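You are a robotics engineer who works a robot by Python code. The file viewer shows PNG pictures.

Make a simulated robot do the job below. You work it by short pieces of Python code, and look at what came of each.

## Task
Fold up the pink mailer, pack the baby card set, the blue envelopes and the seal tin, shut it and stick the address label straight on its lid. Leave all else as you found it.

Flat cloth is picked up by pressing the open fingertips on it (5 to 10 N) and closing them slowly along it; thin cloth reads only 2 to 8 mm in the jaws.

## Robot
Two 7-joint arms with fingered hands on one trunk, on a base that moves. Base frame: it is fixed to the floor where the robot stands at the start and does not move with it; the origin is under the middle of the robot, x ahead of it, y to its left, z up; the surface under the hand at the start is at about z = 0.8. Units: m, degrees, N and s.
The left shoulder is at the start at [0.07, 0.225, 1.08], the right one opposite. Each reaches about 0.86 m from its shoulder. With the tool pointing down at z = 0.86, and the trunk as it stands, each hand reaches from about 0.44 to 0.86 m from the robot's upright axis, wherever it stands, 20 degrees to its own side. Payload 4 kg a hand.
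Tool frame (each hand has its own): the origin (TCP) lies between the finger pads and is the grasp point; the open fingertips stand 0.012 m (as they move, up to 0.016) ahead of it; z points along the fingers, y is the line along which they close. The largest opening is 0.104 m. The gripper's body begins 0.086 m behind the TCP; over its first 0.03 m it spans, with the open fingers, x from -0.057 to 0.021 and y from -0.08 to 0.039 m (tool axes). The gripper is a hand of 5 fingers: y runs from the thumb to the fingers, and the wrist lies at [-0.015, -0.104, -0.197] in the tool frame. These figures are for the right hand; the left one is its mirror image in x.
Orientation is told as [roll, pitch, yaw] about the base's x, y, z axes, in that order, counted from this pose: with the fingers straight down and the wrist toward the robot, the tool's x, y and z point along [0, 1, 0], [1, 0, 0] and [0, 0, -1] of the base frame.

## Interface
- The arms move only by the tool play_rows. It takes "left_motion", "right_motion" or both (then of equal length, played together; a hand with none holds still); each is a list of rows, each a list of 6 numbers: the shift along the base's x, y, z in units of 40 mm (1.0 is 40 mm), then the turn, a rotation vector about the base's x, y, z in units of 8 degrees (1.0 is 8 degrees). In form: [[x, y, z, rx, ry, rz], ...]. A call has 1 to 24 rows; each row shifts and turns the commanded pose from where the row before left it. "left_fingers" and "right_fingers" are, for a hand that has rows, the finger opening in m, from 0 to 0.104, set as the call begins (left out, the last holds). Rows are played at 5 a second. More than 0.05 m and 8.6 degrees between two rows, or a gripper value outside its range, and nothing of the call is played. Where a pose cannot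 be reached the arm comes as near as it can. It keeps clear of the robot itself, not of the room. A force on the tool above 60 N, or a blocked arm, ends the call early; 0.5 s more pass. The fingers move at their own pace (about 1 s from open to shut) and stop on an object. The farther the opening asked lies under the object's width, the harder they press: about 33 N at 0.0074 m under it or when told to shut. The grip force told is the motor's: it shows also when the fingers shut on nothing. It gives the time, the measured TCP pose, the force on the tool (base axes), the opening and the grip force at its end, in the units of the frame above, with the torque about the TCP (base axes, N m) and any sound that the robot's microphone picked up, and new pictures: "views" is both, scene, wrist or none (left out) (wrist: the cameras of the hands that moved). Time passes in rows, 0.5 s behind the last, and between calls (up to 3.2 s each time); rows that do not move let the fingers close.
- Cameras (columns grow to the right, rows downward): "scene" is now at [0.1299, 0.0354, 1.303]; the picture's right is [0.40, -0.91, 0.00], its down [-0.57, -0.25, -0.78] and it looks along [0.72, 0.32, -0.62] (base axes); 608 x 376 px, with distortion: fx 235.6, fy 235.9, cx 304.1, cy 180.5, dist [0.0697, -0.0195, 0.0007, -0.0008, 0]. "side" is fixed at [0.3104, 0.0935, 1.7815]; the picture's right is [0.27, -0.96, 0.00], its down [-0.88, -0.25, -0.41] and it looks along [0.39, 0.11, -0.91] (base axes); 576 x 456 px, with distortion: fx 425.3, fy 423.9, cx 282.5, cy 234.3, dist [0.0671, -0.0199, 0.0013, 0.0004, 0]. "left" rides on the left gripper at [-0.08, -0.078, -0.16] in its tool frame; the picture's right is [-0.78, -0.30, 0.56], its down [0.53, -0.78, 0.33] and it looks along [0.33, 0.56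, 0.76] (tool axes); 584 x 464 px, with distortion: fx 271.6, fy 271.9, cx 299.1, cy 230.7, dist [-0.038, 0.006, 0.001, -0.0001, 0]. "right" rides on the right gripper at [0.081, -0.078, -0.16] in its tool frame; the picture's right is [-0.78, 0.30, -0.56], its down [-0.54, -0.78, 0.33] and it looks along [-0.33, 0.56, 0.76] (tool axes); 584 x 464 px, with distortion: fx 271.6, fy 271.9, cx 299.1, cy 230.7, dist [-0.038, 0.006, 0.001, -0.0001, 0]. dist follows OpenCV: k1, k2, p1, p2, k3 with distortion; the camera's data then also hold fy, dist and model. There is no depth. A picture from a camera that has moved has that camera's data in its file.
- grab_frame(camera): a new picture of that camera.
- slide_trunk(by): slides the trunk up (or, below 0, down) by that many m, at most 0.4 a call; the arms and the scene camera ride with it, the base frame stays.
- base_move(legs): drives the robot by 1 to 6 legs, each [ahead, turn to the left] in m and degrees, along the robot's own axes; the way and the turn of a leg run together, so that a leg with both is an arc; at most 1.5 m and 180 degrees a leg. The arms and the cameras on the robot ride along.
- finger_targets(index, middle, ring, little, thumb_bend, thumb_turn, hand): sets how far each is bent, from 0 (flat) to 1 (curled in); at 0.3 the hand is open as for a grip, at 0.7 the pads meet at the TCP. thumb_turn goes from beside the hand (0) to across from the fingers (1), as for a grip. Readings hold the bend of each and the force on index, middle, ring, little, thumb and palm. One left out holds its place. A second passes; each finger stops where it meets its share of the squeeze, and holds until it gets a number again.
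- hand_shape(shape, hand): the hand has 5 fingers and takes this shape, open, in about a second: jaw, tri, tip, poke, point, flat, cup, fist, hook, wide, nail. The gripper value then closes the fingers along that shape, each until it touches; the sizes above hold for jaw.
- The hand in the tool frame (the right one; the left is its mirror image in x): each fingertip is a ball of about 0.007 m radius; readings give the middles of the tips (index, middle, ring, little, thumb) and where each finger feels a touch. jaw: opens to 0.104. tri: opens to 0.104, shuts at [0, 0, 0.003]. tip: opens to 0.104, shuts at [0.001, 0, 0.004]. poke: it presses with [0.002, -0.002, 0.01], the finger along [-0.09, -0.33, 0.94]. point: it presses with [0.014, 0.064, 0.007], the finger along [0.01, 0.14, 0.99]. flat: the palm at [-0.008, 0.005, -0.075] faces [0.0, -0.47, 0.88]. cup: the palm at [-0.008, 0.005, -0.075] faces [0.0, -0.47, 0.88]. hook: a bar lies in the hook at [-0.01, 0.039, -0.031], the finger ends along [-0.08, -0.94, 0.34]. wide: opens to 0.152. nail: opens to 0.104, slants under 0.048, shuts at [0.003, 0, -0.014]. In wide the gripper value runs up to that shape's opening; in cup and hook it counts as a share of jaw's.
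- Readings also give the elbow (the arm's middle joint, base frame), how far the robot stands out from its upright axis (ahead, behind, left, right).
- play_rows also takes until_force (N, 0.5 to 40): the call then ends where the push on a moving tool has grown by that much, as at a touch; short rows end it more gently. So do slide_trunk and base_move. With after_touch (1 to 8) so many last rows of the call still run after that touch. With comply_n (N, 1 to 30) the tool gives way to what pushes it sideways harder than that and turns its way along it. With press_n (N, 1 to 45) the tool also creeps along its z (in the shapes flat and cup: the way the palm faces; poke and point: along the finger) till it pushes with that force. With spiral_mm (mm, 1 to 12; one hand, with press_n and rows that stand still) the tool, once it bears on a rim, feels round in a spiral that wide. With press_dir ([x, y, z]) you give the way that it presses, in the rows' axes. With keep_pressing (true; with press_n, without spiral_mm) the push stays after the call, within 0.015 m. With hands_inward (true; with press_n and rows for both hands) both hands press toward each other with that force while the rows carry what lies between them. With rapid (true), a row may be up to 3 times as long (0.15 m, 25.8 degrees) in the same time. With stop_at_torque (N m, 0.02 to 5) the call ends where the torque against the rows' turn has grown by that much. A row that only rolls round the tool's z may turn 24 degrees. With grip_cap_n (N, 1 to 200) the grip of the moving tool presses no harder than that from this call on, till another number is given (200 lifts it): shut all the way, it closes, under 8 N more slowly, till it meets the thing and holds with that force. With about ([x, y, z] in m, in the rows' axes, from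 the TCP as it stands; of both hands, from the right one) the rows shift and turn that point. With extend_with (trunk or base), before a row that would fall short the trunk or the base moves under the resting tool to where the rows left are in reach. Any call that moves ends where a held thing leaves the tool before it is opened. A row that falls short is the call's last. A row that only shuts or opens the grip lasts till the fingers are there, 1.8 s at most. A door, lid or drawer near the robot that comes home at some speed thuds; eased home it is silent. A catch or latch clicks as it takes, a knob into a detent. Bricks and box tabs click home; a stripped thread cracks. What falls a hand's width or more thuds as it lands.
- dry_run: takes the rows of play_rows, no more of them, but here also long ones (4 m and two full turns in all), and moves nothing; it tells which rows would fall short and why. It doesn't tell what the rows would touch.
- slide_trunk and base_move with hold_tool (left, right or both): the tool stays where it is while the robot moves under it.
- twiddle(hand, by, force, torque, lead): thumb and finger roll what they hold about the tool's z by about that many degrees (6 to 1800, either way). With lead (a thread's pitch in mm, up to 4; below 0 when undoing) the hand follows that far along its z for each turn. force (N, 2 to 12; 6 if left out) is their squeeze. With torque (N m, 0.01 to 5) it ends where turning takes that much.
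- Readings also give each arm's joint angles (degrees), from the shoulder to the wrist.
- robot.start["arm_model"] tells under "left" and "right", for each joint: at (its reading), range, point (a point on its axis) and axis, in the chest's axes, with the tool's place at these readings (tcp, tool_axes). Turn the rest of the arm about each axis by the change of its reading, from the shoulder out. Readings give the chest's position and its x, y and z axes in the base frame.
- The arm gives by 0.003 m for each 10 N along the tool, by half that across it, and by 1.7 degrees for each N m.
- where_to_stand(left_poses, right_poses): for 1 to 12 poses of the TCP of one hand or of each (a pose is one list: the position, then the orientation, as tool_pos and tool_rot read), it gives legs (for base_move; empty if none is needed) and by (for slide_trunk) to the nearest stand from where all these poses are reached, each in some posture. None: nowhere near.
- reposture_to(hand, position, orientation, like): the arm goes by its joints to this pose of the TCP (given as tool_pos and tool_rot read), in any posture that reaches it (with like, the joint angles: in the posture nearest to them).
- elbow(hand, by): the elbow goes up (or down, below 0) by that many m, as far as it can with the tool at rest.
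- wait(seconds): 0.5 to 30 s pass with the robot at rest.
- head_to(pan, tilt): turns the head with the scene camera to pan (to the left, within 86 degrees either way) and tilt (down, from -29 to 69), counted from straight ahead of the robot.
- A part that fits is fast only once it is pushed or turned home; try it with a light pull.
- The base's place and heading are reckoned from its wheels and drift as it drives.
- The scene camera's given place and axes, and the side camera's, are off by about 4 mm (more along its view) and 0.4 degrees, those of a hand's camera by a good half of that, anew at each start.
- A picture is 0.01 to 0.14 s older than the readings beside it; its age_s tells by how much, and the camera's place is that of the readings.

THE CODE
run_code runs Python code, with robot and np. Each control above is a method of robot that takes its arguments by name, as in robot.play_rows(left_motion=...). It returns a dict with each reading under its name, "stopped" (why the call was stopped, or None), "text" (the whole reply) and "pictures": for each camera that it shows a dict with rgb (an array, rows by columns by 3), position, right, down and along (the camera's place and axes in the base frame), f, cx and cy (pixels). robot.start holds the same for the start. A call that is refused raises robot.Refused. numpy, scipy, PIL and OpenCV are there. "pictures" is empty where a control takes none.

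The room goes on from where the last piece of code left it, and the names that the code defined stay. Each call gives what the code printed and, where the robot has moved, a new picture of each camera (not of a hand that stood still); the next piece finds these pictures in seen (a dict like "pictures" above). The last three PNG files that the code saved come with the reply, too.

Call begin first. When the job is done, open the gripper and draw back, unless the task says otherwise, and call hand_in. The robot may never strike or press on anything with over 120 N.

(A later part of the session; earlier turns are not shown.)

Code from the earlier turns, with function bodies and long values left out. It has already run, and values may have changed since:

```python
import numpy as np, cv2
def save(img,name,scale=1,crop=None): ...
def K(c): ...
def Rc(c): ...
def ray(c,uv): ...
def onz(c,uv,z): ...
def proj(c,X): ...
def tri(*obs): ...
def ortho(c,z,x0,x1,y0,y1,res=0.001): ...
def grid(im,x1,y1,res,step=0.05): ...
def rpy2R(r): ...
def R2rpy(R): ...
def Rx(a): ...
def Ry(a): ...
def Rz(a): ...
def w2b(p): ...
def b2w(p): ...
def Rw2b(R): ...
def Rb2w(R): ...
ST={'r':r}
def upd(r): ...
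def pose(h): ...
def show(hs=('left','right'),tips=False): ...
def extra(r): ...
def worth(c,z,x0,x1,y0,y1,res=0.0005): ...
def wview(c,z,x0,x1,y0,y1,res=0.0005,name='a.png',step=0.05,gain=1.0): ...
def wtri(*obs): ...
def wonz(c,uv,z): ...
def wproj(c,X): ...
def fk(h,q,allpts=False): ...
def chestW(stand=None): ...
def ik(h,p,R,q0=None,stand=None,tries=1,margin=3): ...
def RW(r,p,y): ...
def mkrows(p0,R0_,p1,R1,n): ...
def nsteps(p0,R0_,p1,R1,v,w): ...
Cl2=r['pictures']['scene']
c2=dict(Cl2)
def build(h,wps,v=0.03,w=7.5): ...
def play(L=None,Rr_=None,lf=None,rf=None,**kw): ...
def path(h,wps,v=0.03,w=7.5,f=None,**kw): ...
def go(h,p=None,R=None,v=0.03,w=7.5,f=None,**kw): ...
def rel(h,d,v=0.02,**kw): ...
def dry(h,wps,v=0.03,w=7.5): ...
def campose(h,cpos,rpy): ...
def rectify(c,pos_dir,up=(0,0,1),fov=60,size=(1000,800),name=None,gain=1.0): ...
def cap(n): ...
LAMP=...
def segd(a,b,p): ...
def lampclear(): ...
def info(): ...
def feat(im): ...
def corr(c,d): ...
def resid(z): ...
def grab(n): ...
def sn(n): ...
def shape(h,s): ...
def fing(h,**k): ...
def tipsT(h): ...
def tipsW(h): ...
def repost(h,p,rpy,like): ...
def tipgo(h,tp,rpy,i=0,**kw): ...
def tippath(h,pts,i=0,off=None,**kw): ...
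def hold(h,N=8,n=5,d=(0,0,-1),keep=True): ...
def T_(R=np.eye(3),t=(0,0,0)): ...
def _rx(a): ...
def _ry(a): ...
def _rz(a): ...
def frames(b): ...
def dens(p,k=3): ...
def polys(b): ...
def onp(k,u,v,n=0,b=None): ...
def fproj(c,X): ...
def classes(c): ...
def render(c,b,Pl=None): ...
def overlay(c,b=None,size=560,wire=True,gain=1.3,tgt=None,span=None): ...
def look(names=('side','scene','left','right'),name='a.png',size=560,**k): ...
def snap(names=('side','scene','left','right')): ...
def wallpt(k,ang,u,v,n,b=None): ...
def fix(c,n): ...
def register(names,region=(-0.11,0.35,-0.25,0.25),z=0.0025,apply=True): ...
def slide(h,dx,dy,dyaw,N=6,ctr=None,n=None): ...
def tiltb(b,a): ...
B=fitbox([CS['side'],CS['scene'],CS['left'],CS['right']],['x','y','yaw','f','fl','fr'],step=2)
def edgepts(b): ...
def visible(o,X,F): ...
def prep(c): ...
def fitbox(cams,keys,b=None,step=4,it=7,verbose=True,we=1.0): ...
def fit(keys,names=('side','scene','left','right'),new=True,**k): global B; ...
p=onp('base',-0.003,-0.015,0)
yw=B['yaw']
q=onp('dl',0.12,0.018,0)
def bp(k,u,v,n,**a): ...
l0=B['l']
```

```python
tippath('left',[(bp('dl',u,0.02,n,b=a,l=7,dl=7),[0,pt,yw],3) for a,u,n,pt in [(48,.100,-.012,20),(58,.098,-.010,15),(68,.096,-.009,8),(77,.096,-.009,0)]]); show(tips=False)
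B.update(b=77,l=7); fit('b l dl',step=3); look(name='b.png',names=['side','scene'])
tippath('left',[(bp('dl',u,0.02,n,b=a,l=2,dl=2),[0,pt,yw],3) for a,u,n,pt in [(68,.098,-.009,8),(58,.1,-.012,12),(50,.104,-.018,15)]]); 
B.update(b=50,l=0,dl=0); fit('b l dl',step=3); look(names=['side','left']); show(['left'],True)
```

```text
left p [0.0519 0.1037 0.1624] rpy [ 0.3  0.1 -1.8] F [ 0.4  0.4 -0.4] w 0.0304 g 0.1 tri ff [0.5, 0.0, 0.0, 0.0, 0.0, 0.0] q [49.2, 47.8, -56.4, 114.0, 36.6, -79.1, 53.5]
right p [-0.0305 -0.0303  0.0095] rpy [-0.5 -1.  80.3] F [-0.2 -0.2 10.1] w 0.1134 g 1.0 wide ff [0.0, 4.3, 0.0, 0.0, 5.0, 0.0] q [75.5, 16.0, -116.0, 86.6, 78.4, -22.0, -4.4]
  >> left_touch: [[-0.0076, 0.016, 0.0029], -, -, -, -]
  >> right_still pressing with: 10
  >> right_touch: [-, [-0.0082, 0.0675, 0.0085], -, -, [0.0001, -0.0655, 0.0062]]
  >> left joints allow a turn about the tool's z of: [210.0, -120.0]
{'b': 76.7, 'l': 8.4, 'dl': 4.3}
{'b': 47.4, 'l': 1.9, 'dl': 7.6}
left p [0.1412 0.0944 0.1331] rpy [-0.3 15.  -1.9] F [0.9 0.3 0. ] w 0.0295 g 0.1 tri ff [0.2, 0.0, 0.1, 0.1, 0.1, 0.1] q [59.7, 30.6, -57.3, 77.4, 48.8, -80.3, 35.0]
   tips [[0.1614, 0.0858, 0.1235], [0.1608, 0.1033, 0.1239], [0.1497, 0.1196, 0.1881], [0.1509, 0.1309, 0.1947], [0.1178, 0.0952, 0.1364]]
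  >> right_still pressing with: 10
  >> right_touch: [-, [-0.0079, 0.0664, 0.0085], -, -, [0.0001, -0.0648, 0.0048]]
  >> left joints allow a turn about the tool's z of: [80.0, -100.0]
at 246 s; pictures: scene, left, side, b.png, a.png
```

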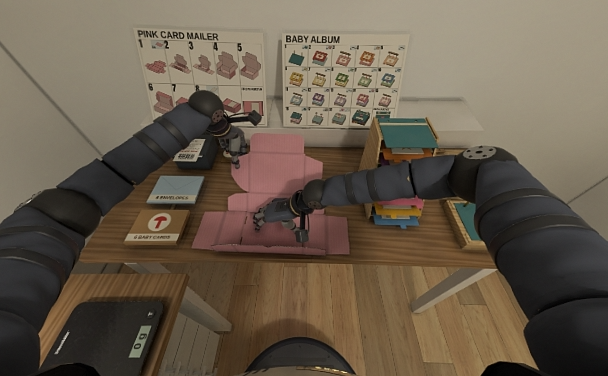

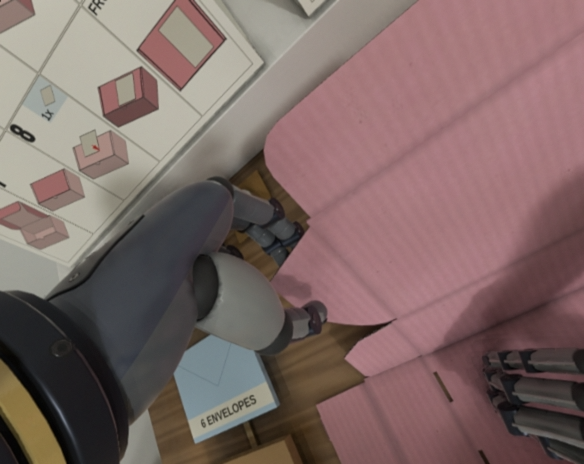

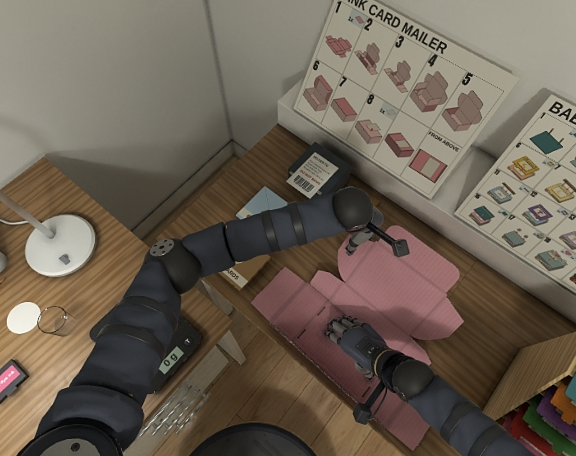

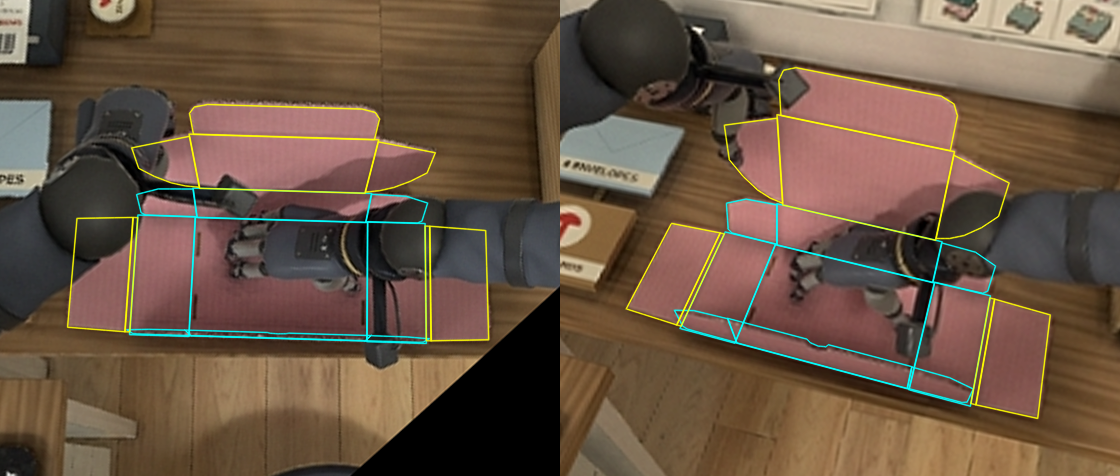

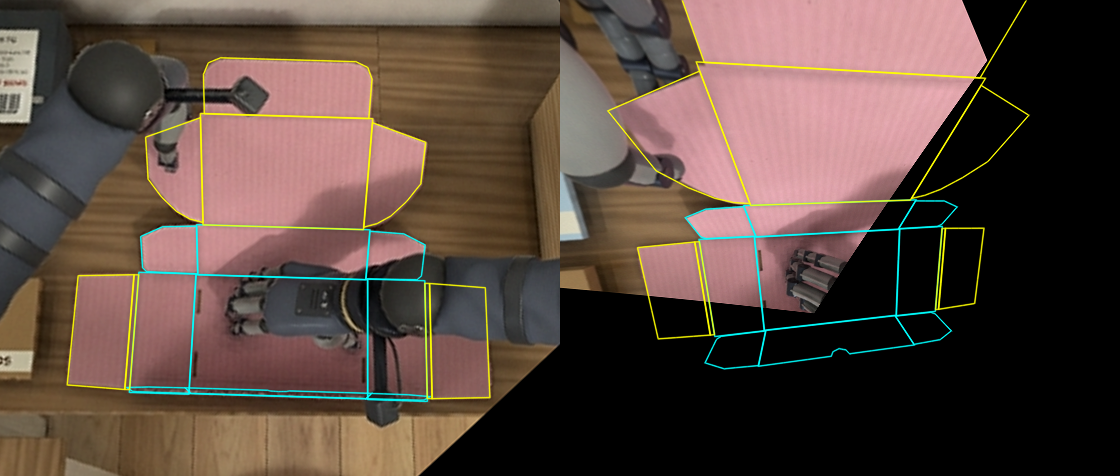

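```python
rel('right',[0,0,0.012],v=0.006); rel('right',[0,-0.02,0.07],v=0.02)
p=onp('base',-0.003,-0.19,0)
go('right',[p[0],p[1]+0.02,0.09],[0,0,30]); shape('right','jaw'); show(['right'])
go('right',[p[0],p[1],0.028],[0,0.8,5+yw],f=0.088); 
rel('right',[0,0,-0.022],v=0.002,until_force=3); hold('right',13); show(tips=True); info()
fit('x y yaw b l dl',step=2); look(names=['side','right'])
```

```text
right p [-0.0377 -0.1841  0.0889] rpy [-0.1  0.1 30. ] F [-0.2 -0.3  0.4] w 0.0979 g 0.0 jaw ff [0.0, 0.0, 0.0, 0.1, 0.0, 0.0] q [69.6, 45.0, -100.4, 121.0, 30.4, -56.7, 64.6]
left p [0.1398 0.0944 0.133 ] rpy [-0.3 14.9 -1.9] F [-0.5 -0.8  0.4] w 0.0295 g 0.1 tri ff [0.1, 0.0, 0.0, 0.0, 0.0, 0.0] q [59.6, 30.7, -57.3, 77.6, 48.7, -80.3, 35.1]
   tips [[0.16, 0.0857, 0.1234], [0.1595, 0.1032, 0.1239], [0.1482, 0.1195, 0.188], [0.1494, 0.1308, 0.1946], [0.1164, 0.0951, 0.1362]]
right p [-0.0324 -0.2036  0.0123] rpy [ 0.1 -0.8  3.2] F [-3.  -1.5 13.7] w 0.0864 g 0.1 jaw ff [0.0, 13.3, 0.0, 0.1, 0.6, 0.0] q [56.9, 39.0, -99.3, 113.4, 13.8, -71.0, 91.2]
   tips [[0.0186, -0.1941, 0.0092], [0.0185, -0.2112, 0.0092], [0.0202, -0.2289, 0.0131], [0.0204, -0.2422, 0.0284], [-0.0844, -0.2061, 0.0093]]
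  >> left_mean force: [0.21, 0.06, -0.06]
  >> right_mean force: [-2.01, -0.97, 10.28]
  >> right_still pressing with: 13
  >> right_touch: [-, [-0.0108, 0.0517, 0.0122], -, -, [0.0, -0.0519, 0.0097]]
  >> right joints allow a turn about the tool's z of: [100.0, -70.0]
chest [-0.4919 -0.1001  0.4519] head 0.5 elbows [-0.165  0.281  0.316] [-0.193 -0.517  0.302]
lamp clearance 0.266
{'x': -0.0298, 'y': -0.0173, 'yaw': -0.8, 'b': 49.5, 'l': -1.4, 'dl': 4.0}
at 256 s; pictures: scene, right, side, a.png
```

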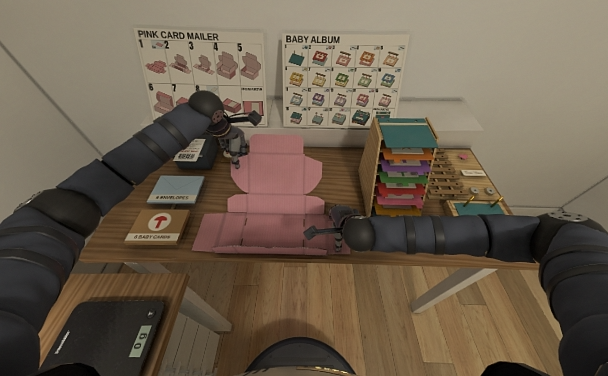

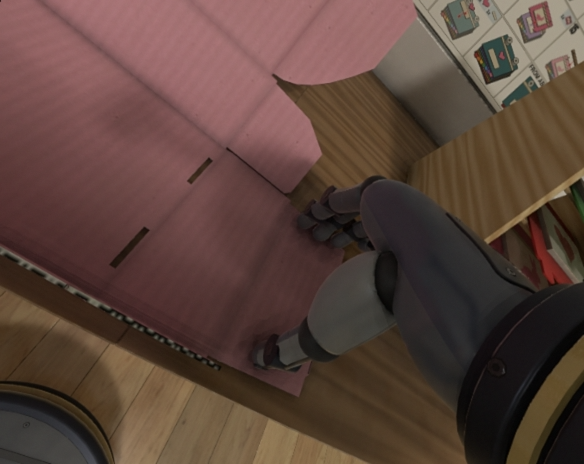

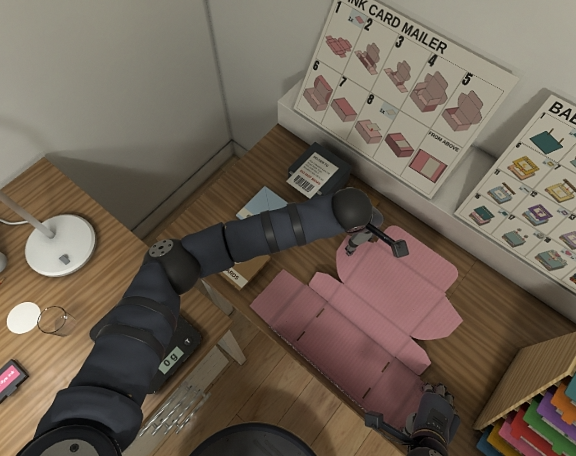

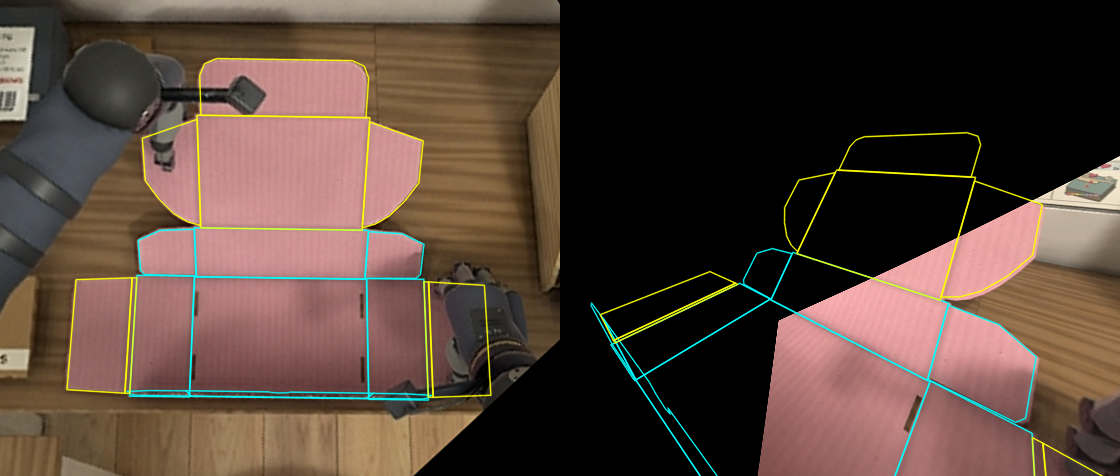

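```python
def balance(h,N,it=3):
    for _ in range(it):
        ff=ST['r'][h+'_finger forces']; fi=sum(ff[:4]); th=ff[4]; e=(fi-th)/max(fi+th,1)
        if abs(e)<0.35: break
        p,R=pose(h); a=-1.6*e
        R1=R@Rx(a)
        if (R1@np.array([0,-0.05,0]))[2]*np.sign(e)>(R@np.array([0,-0.05,0]))[2]*np.sign(e): R1=R@Rx(-a)
        upd(robot.play_rows(**{h+'_motion':mkrows(p,R,p,R1,3)+[[0.]*6]*3},press_n=N,press_dir=[0,0,-1],keep_pressing=True))
    print('bal',ST['r'][h+'_finger forces'],R2rpy(pose(h)[1]).round(1))
balance('right',13); yw=B['yaw']
print(ik('left',bp('dl',.096,.02,-.009,b=124,l=10,dl=6)+[-0.02,0.01,0],RW(0,-12,-10)))
tippath('left',[(bp('dl',u,0.02,n,b=a,l=l_,dl=5),[0,pt,yw],3) for a,l_,u,n,pt in [(56,2,.100,-.011,14),(66,5,.097,-.009,8),(77,8,.096,-.009,2),(88,8,.096,-.009,-3),(98,9,.096,-.009,-6)]]); show(); info()
B.update(b=98,l=9,dl=5); fit('x y yaw b l dl roll',step=3); look()
```

```text
bal [0.0, 6.0, 0.0, 0.0, 6.1, 0.0] [ 0.1 -1.   3. ]
(np.float64(0.0), array([ 26.,  66., -59., 140.,   8., -65.,  68.]), array([-0.351,  0.42 ,  0.321]))
left p [-0.0154  0.0979  0.1616] rpy [-0.2 -5.9 -0.8] F [-0.  -0.7  0.2] w 0.0303 g 0.1 tri ff [0.6, 0.0, 0.0, 0.0, 0.0, 0.0] q [39.9, 54.6, -56.0, 130.8, 25.1, -80.3, 64.3]
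right p [-0.0313 -0.2019  0.0123] rpy [ 0.1 -0.6  3.1] F [ 0.1  0.5 14.3] w 0.0872 g 0.3 jaw ff [0.1, 4.7, 0.0, 0.0, 8.9, 0.1] q [56.7, 38.9, -99.1, 113.3, 13.9, -71.1, 91.1]
  >> left_touch: [[-0.0106, 0.0157, 0.0049], -, -, -, -]
  >> right_still pressing with: 13
  >> right_touch: [-, [-0.0097, 0.0492, 0.0121], -, -, [0.0026, -0.0553, 0.0111]]
  >> left joints allow a turn about the tool's z of: [240.0, -40.0]
chest [-0.4906 -0.0997  0.4533] head 0.5 elbows [-0.284  0.387  0.306] [-0.193 -0.516  0.301]
lamp clearance 0.23
{'x': -0.0333, 'y': -0.0171, 'yaw': -0.4, 'b': 97.1, 'l': 9.0, 'dl': 4.2, 'roll': 0.6}
at 261 s; pictures: scene, left, side, a.png
```

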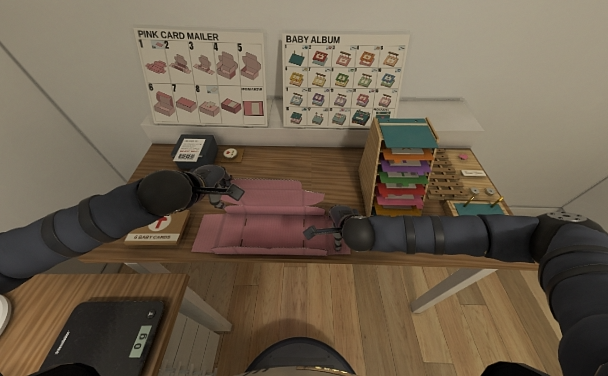

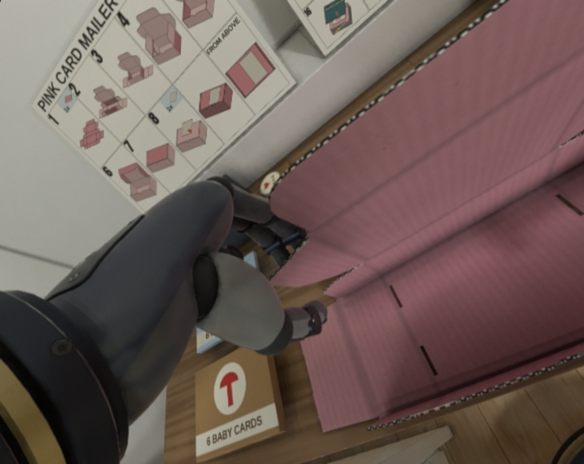

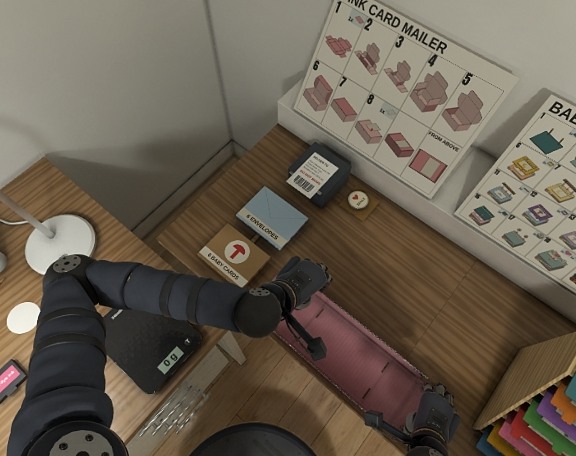

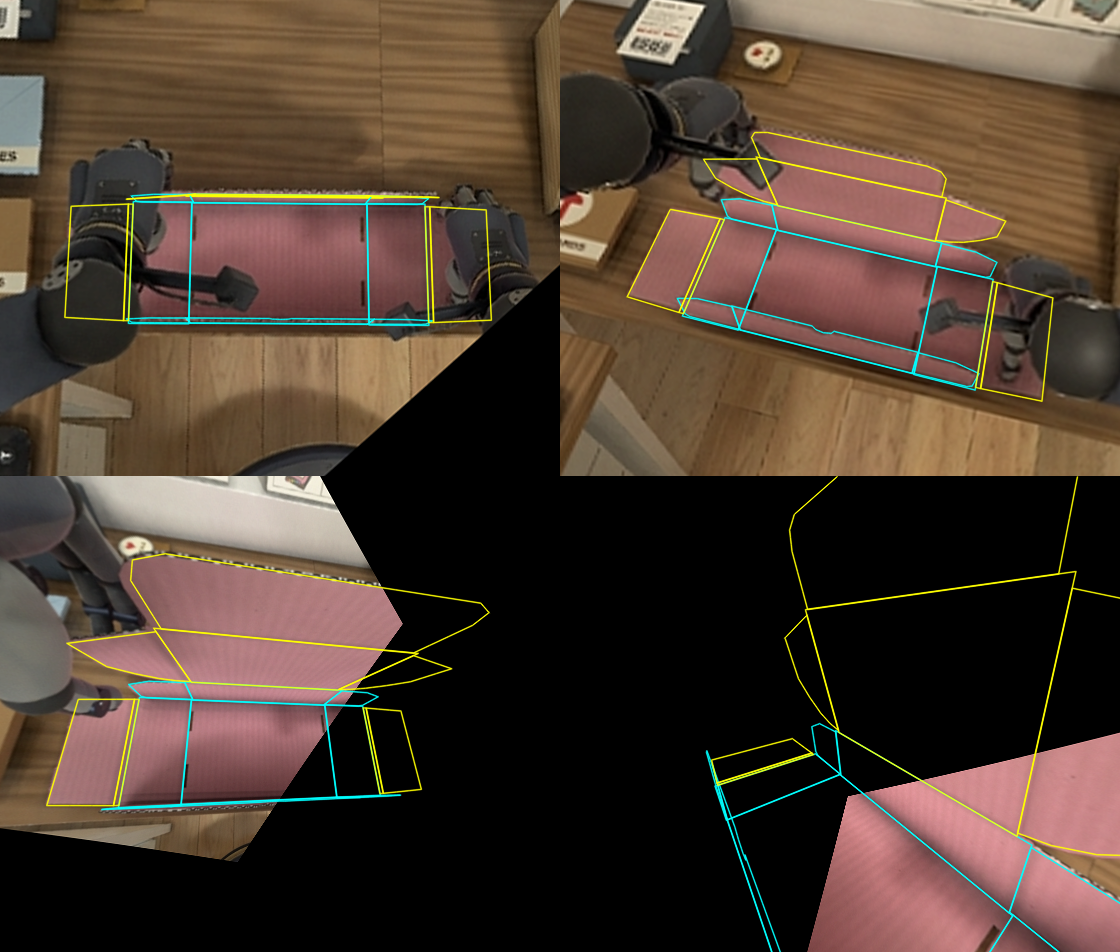

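```python
B['roll']=0; yw=B['yaw']
tippath('left',[(bp('dl',u,0.021,n,b=a,l=l_,dl=5),[0,pt,yy],3) for a,l_,u,n,pt,yy in [(108,10,.096,-.009,-8,-5),(117,11,.096,-.009,-10,-10),(126,11,.096,-.009,-12,-14)]]); show(); info()
B.update(b=126,l=11,dl=5); fit('x y yaw b l dl',step=3); look(name='b.png',names=['side','scene'])
tippath('left',[(bp('dl',u,0.021,n,b=a,l=l_,dl=3),[0,pt,yy],3) for a,l_,u,n,pt,yy in [(112,8,.096,-.009,-9,-8),(100,5,.096,-.010,-5,-3),(89,2,.096,-.018,0,0)]]); show(['left'])
B.update(b=89,l=2,dl=2); fit('x y yaw b l dl',step=3); look()
```

```text
left p [-0.0882  0.1079  0.1265] rpy [  0.4 -11.9 -14.5] F [ 0.8 -0.8  1.2] w 0.03 g 0.0 tri ff [0.4, 0.0, 0.1, 0.1, 0.0, 0.1] q [23.9, 70.1, -59.2, 140.4, 8.1, -58.1, 66.6]
right p [-0.0315 -0.2019  0.0123] rpy [ 0.1 -0.6  3.1] F [ 1.  -1.1 13.9] w 0.0873 g 0.5 jaw ff [0.1, 4.4, 0.0, 0.0, 9.1, 0.1] q [56.7, 38.9, -99.1, 113.3, 13.9, -71.1, 91.0]
  >> left_touch: [[-0.0104, 0.0168, 0.0064], -, -, -, -]
  >> right_still pressing with: 13
  >> right_touch: [-, [-0.0104, 0.0488, 0.0116], -, -, [0.0013, -0.0554, 0.0114]]
  >> left joints allow a turn about the tool's z of: [280.0, -60.0]
chest [-0.4909 -0.0997  0.4533] head 0.5 elbows [-0.365  0.432  0.34 ] [-0.193 -0.516  0.301]
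lamp clearance 0.184
{'x': -0.0326, 'y': -0.0157, 'yaw': -0.4, 'b': 125.9, 'l': 9.5, 'dl': 16.3}
left p [0.0297 0.1041 0.1664] rpy [-0.3  0.1  0. ] F [-0.4 -0.2 -1.2] w 0.03 g 0.1 tri ff [0.0, 0.0, 0.0, 0.0, 0.0, 0.0] q [46.4, 49.4, -54.5, 119.1, 35.3, -81.7, 57.0]
  >> right_still pressing with: 13
  >> right_touch: [-, [-0.0102, 0.0496, 0.0115], -, -, [0.0015, -0.0554, 0.0117]]
  >> left joints allow a turn about the tool's z of: [220.0, -110.0]
{'x': -0.0334, 'y': -0.017, 'yaw': -0.5, 'b': 84.0, 'l': 3.9, 'dl': 4.2}
at 266 s; pictures: scene, left, side, b.png, a.png
```

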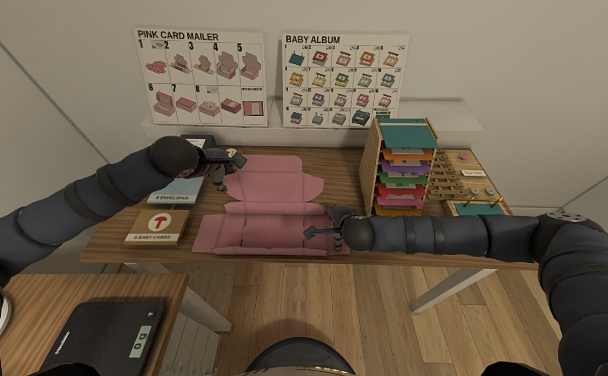

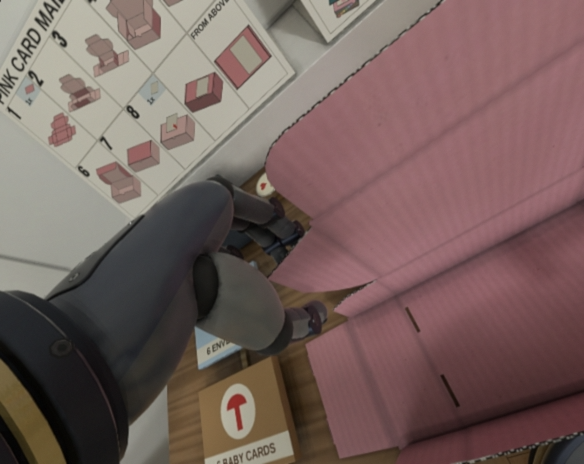

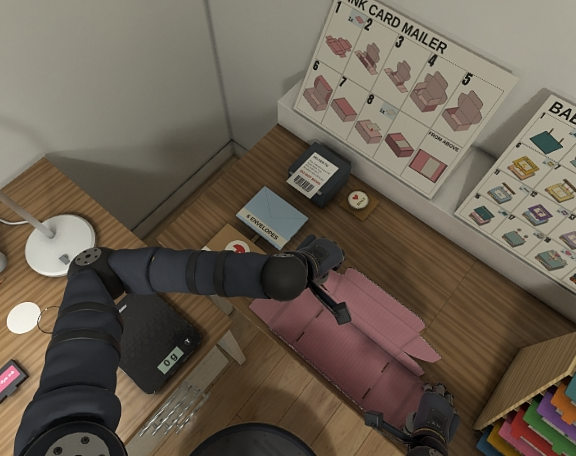

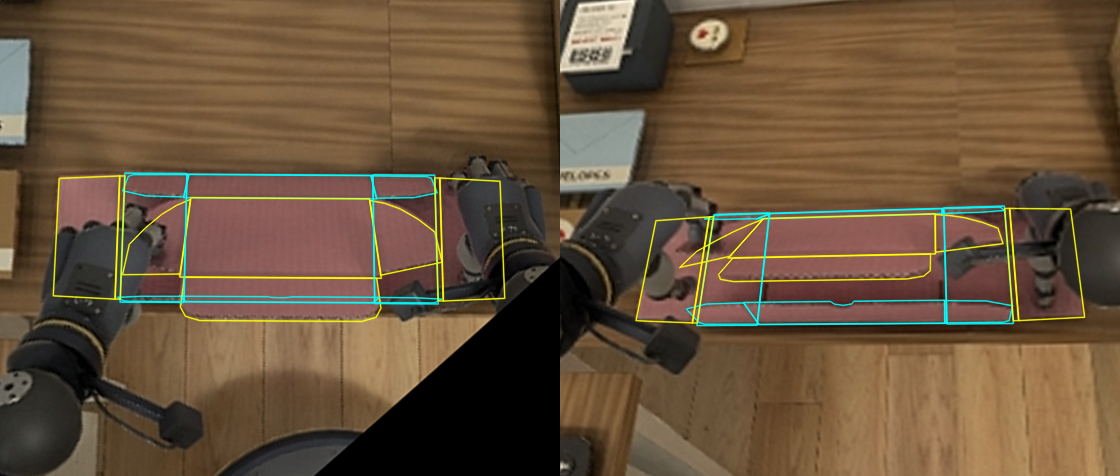

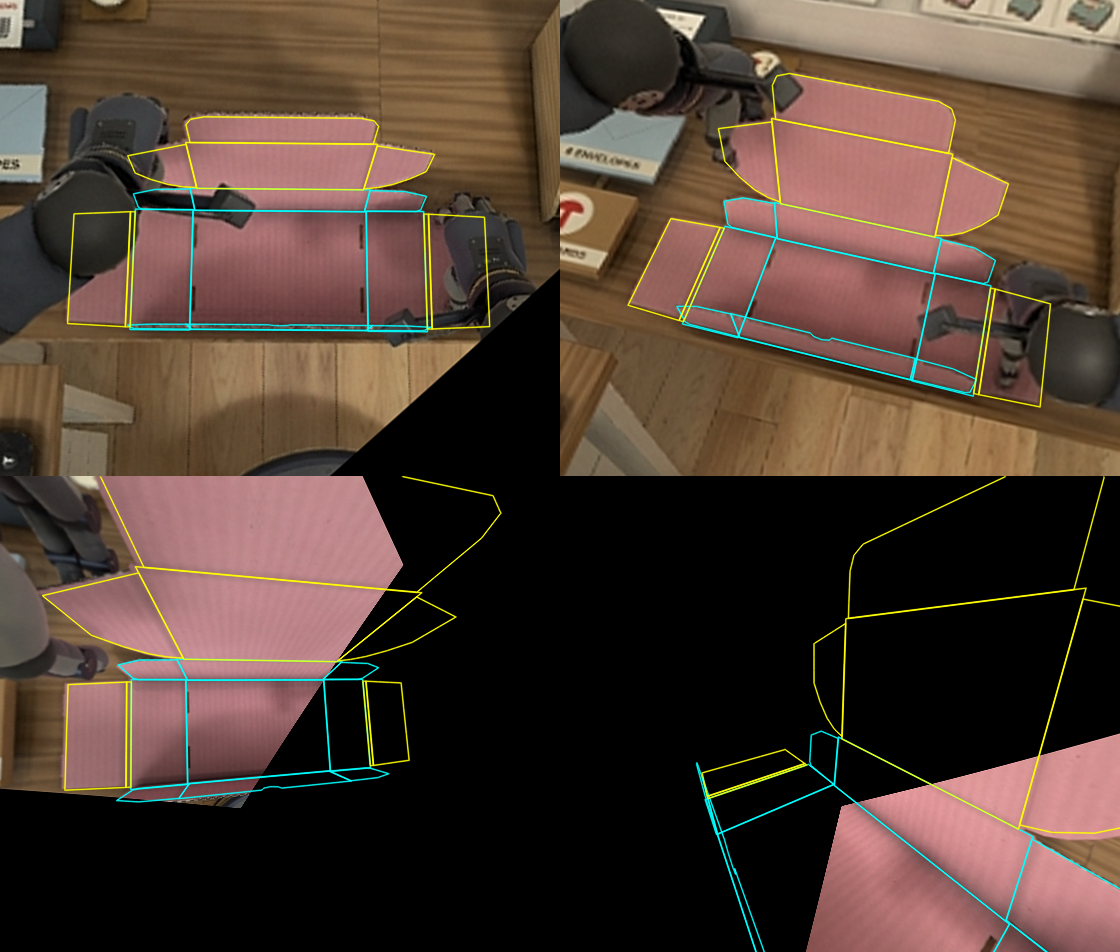

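```python
rel('left',[0.003,0.01,0.045],v=0.012); rel('left',[-0.02,0.09,0.0]); go('left',[-0.06,0.20,0.14],[0,-25,-30]); shape('left','tip'); play(L=[[0.]*6]*3,lf=0.0)
rel('right',[0,0,0.012],v=0.006); rel('right',[-0.02,0,0.08],v=0.02)
fit('x y yaw b l dl f',step=2); yw=B['yaw']
go('right',[-0.07,-0.17,0.10],[0,-3,50]); shape('right','wide')
p=onp('base',-0.008,-0.025,0)
go('right',[p[0]-0.015,p[1],0.09],[0,-1.6,82+yw],f=0.10);go('right',[p[0],p[1],0.02],[0,-1.6,82+yw],v=0.012)
rel('right',[0,0,-0.02],v=0.002,until_force=3); hold('right',10); balance('right',10); show(tips=True); info()
fit('x y yaw b l dl f',step=2); look()
```

```text
{'x': -0.0305, 'y': -0.016, 'yaw': -0.8, 'b': 81.5, 'l': 3.7, 'dl': 3.5, 'f': 81.4}
bal [0.0, 4.8, 0.0, 0.0, 6.4, 0.1] [ 0.1 -1.7 81.6]
left p [-0.0585  0.2005  0.1428] rpy [  0.1 -25.3 -29.8] F [-0.5 -0.   0.5] w 0.0002 g 33.1 tip ff [0.0, 0.1, 0.1, 0.0, 0.1, 0.0] q [20.0, 91.6, -59.4, 125.1, -46.5, -10.6, 118.0]
   tips [[-0.0632, 0.1997, 0.1395], [-0.0749, 0.2201, 0.1841], [-0.072, 0.2359, 0.1899], [-0.0693, 0.2486, 0.1955], [-0.0541, 0.2063, 0.1421]]
right p [-0.0401 -0.0391  0.0112] rpy [ 0.1 -1.7 81.6] F [-0.1 -3.3 10.6] w 0.0928 g 0.1 wide ff [0.0, 4.8, 0.0, 0.0, 6.4, 0.1] q [78.7, 16.4, -120.7, 89.2, 81.0, -18.0, -4.4]
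   tips [[-0.0379, 0.0166, 0.0088], [-0.0208, 0.0173, 0.0083], [-0.0036, 0.0141, 0.0131], [0.0107, 0.0078, 0.0299], [-0.0484, -0.0964, 0.0081]]
  >> left_mean force: [-0.03, -0.12, 0.08]
  >> right_mean force: [-1.13, -0.82, 8.02]
  >> right_still pressing with: 10
  >> right_touch: [-, [-0.0104, 0.0598, 0.0118], -, -, [0.0031, -0.063, 0.0078]]
  >> right joints allow a turn about the tool's z of: [0.0, 0.0]
chest [-0.4905 -0.1007  0.4525] head 0.5 elbows [-0.41   0.456  0.449] [-0.105 -0.399  0.38 ]
lamp clearance 0.169
{'x': -0.0319, 'y': -0.0146, 'yaw': -0.5, 'b': 81.3, 'l': 3.3, 'dl': 4.4, 'f': 82.7}
at 290 s; pictures: scene, right, left, side, a.png
```

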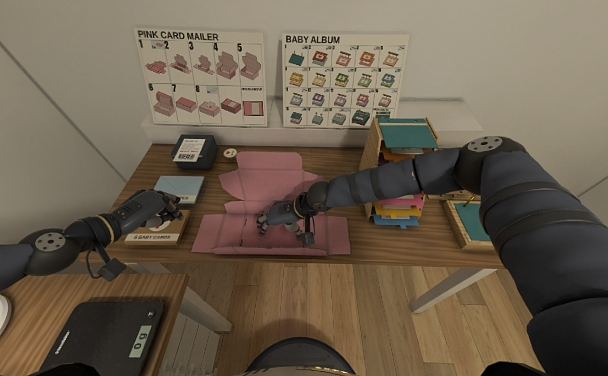

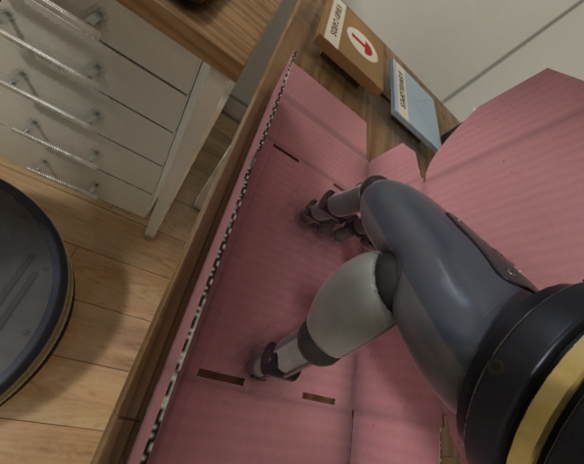

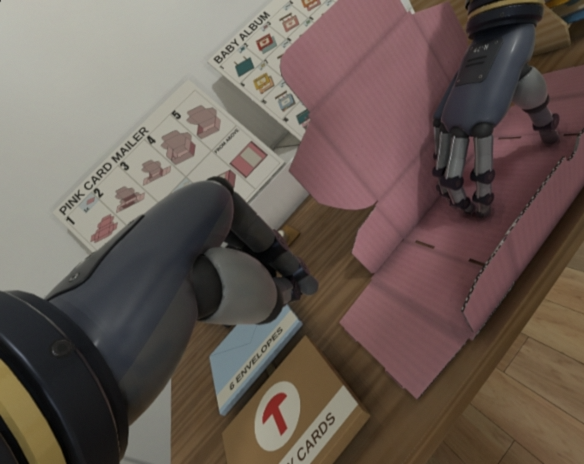

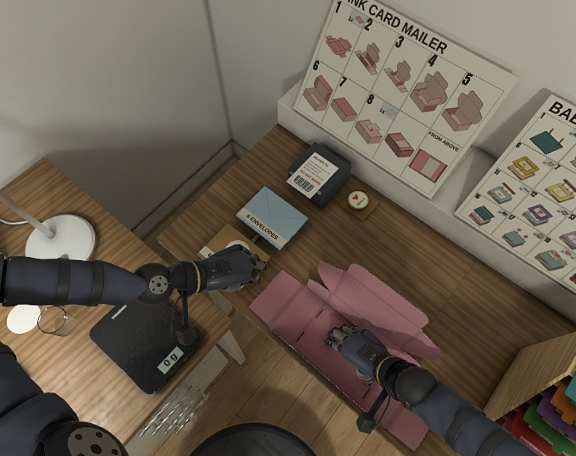

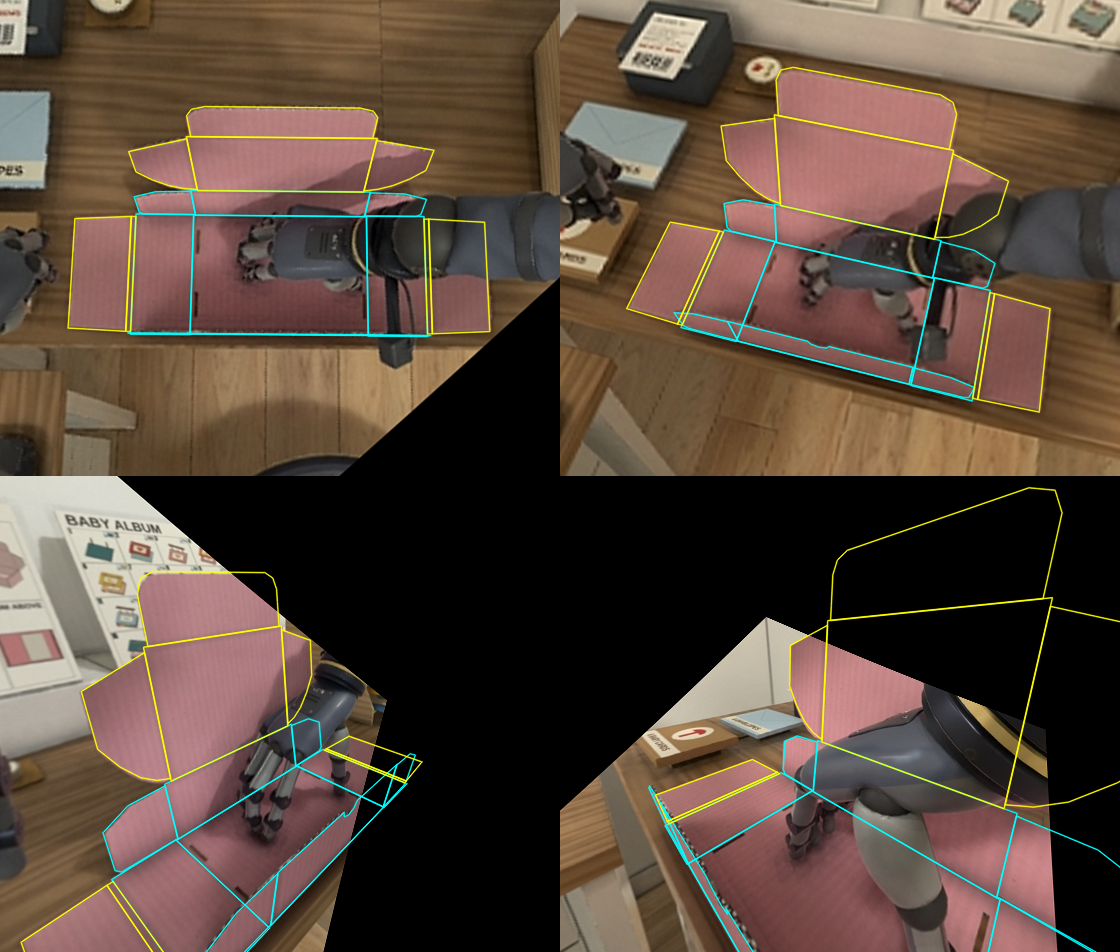

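```python
a1=wtri((Cl2,(488/1.5,180/1.5)),(c2,(655/2,233/2)))[0];a2=wtri((Cl2,(590/1.5,181/1.5)),(c2,(800/2,236/2)))[0];a3=wonz(Cl2,(584/1.5,312/1.5),0.02)
print(a1,a2,a3)
LAMP+= [a1+(a2-a1)*t for t in np.linspace(0,1,6)]+[a2+(a3-a2)*t for t in np.linspace(0,1,6)]
def lampclear():
    c,Rc_=chestW(); sh=c+Rc_@np.array([0.07,0.225,0]); e=b2w(ST['r']['left_elbow']); p,R=pose('left'); w=p+R@np.array([0.015,-0.104,-0.197])
    return round(min(min(segd(sh,e,q),segd(e,w,q)) for q in LAMP),3)
info()
go('left',[-0.12,0.06,0.09],[0,-35,-15]); show(['left']); info()
```

```text
[-0.5826  0.6433  0.3877] [-0.3625  0.7121  0.3798] [-0.3064  0.692   0.02  ]
chest [-0.4905 -0.1007  0.4525] head 0.5 elbows [-0.41   0.456  0.449] [-0.105 -0.399  0.38 ]
lamp clearance 0.169
left p [-0.1175  0.0617  0.0907] rpy [  0.1 -34.9 -14.9] F [ 0.8 -0.1  0.3] w 0.0002 g 32.5 tip ff [0.0, 0.1, 0.0, 0.0, 0.0, 0.0] q [5.4, 61.8, -69.0, 134.4, -52.6, -55.9, 94.0]
  >> right_still pressing with: 10
  >> right_touch: [-, [-0.0096, 0.0563, 0.0122], -, -, [0.0021, -0.0585, 0.0082]]
  >> left joints allow a turn about the tool's z of: [90.0, -130.0]
chest [-0.4901 -0.0985  0.4544] head 0.5 elbows [-0.402  0.406  0.28 ] [-0.103 -0.398  0.383]
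lamp clearance 0.169
at 293 s; pictures: scene, left, side
```

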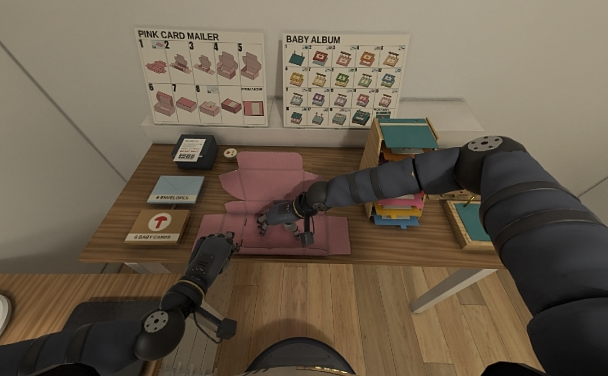

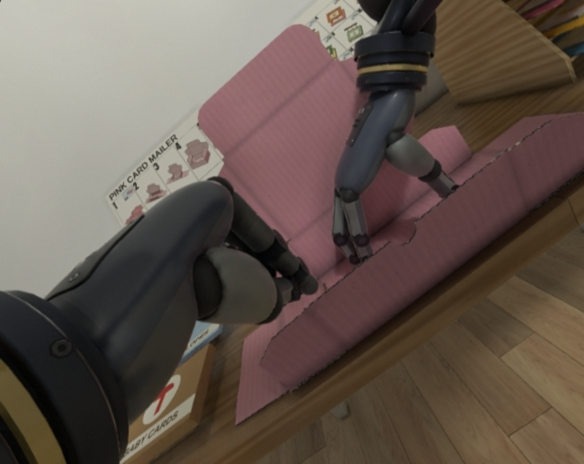

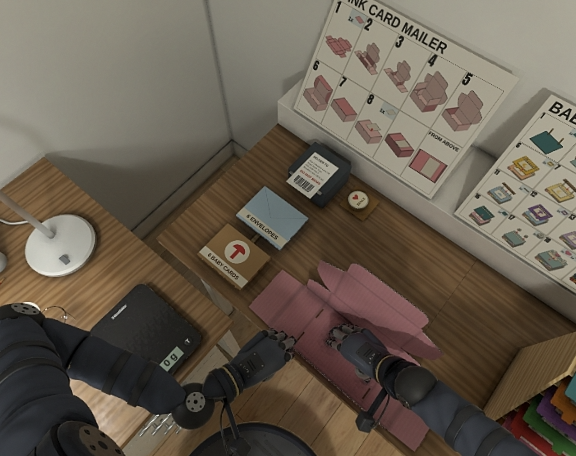

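```python
rel('right',[0,0,0.007],v=0.004); p,R=pose('right'); go('right',[onp('base',0.004,-0.025,0)[0],p[1],p[2]],[0,-1.6,87],v=0.006)
rel('right',[0,0,-0.012],v=0.002,until_force=3); hold('right',10); balance('right',10); print(tipsW('right'))
OFF=np.array([-0.002,0.0,0.003]); v_=0.028
tippath('left',[(bp('f',-0.05,v_,-0.03,f=82),[0,-38,-8])],off=OFF)
tippath('left',[(wallpt('f',a,-s_,v_,-0.009),[0,pt,-8],3) for a,s_,pt in [(82,.045,-38),(97,.045,-38),(110,.045,-36),(121,.045,-34),(130,.045,-32),(138,.045,-30)]],off=OFF); show(tips=True)
upd(robot.wait(seconds=4))
B['f']=134; fit('f',step=2); look(['left','side'],tgt=[-0.05,0,0.03],span=0.3,name='b.png')
tippath('left',[(wallpt('f',a,-s_,v_,-0.010),[0,pt,-8],3) for a,s_,pt in [(115,.045,-35),(90,.045,-38),(60,.06,-38)]],off=OFF); upd(robot.wait(seconds=2))
B['f']=90; fit('x y yaw f',step=2); look(['right','side'],tgt=[-0.05,0,0.03],span=0.3)
```

```text
bal [0.1, 5.1, 0.0, 0.0, 5.3, 0.0] [-0.1 -1.8 86.7]
[[-0.0304  0.0157  0.0095]
 [-0.0132  0.0177  0.0097]
 [ 0.0042  0.0165  0.0139]
 [ 0.0188  0.0126  0.0317]
 [-0.0311 -0.0982  0.0088]]
left p [-0.0729  0.0167  0.0443] rpy [  0.2 -30.   -8.1] F [-2.1 -0.1  2.1] w 0.0002 g 16.6 tip ff [0.0, 0.1, 0.0, 0.0, 0.1, 0.1] q [10.0, 44.2, -67.3, 123.4, -41.2, -62.0, 82.8]
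   tips [[-0.0767, 0.0142, 0.0407], [-0.0987, 0.0293, 0.0835], [-0.1035, 0.0454, 0.0898], [-0.105, 0.0579, 0.0941], [-0.0714, 0.0233, 0.0449]]
right p [-0.0275 -0.0394  0.012 ] rpy [-0.1 -1.8 86.7] F [-0.7 -2.4  9.4] w 0.0942 g 0.1 wide ff [0.0, 4.9, 0.0, 0.0, 5.1, 0.1] q [76.8, 16.6, -116.8, 84.5, 98.8, -22.1, -28.5]
   tips [[-0.0305, 0.016, 0.0097], [-0.0128, 0.0173, 0.0101], [0.0041, 0.0168, 0.0141], [0.0188, 0.0129, 0.0319], [-0.0311, -0.0978, 0.009]]
  >> right_still pressing with: 10
  >> right_touch: [-, [-0.0082, 0.061, 0.012], -, -, [0.003, -0.063, 0.0085]]
  >> left joints allow a turn about the tool's z of: [110.0, -110.0]
{'f': 133.7}
{'x': -0.0318, 'y': -0.0144, 'yaw': -0.4, 'f': 89.1}
at 316 s; pictures: scene, right, left, side, b.png, a.png
```

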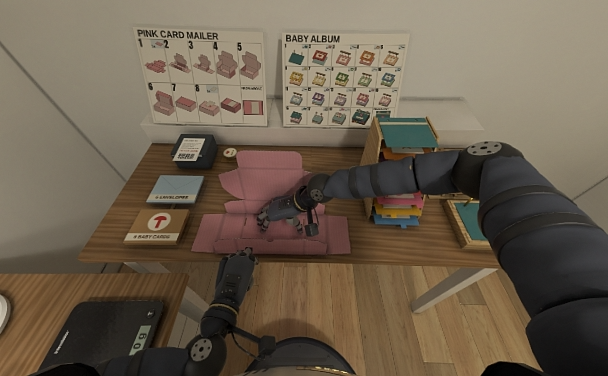

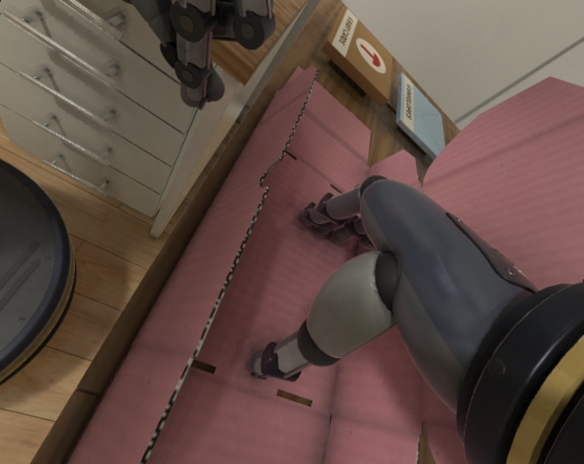

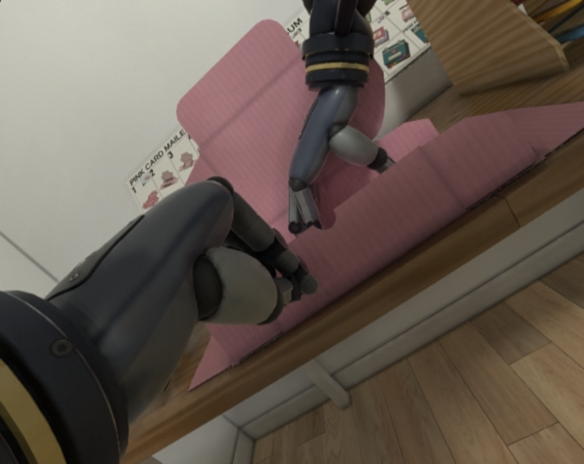

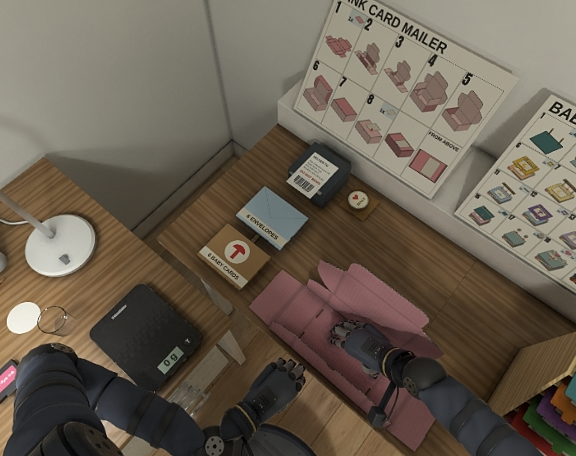

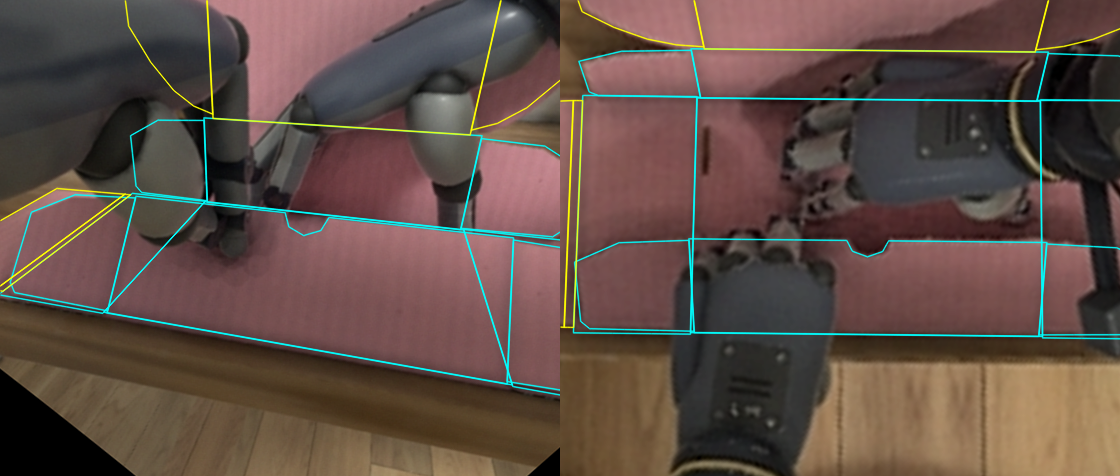

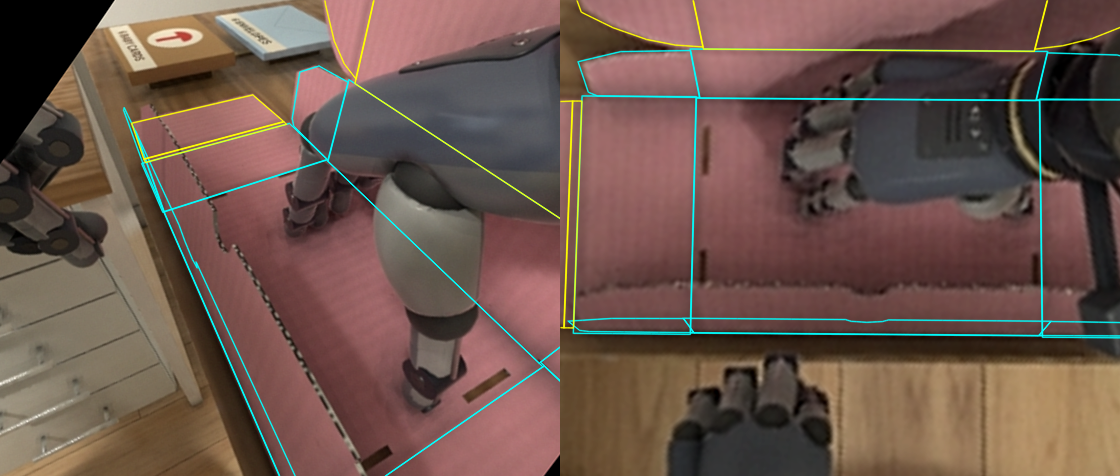

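```python
B['f']=106
fit('f',new=False,step=2,names=('right','side','scene'))
for t in (5,10,20):
    upd(robot.wait(seconds=t)); print(ST['r']['clock'],end=' '); fit('f b l',step=1.5,names=('right','side','scene'))
look(['right','side'],tgt=[-0.05,0,0.03],span=0.3)
```

```text
{'f': 104.1}
323.1 {'f': 104.0, 'b': 82.9, 'l': 1.1}
335.2 {'f': 104.3, 'b': 83.0, 'l': 0.8}
356.5 {'f': 104.1, 'b': 83.0, 'l': 0.9}
at 357 s; pictures: scene, right, side, a.png
```

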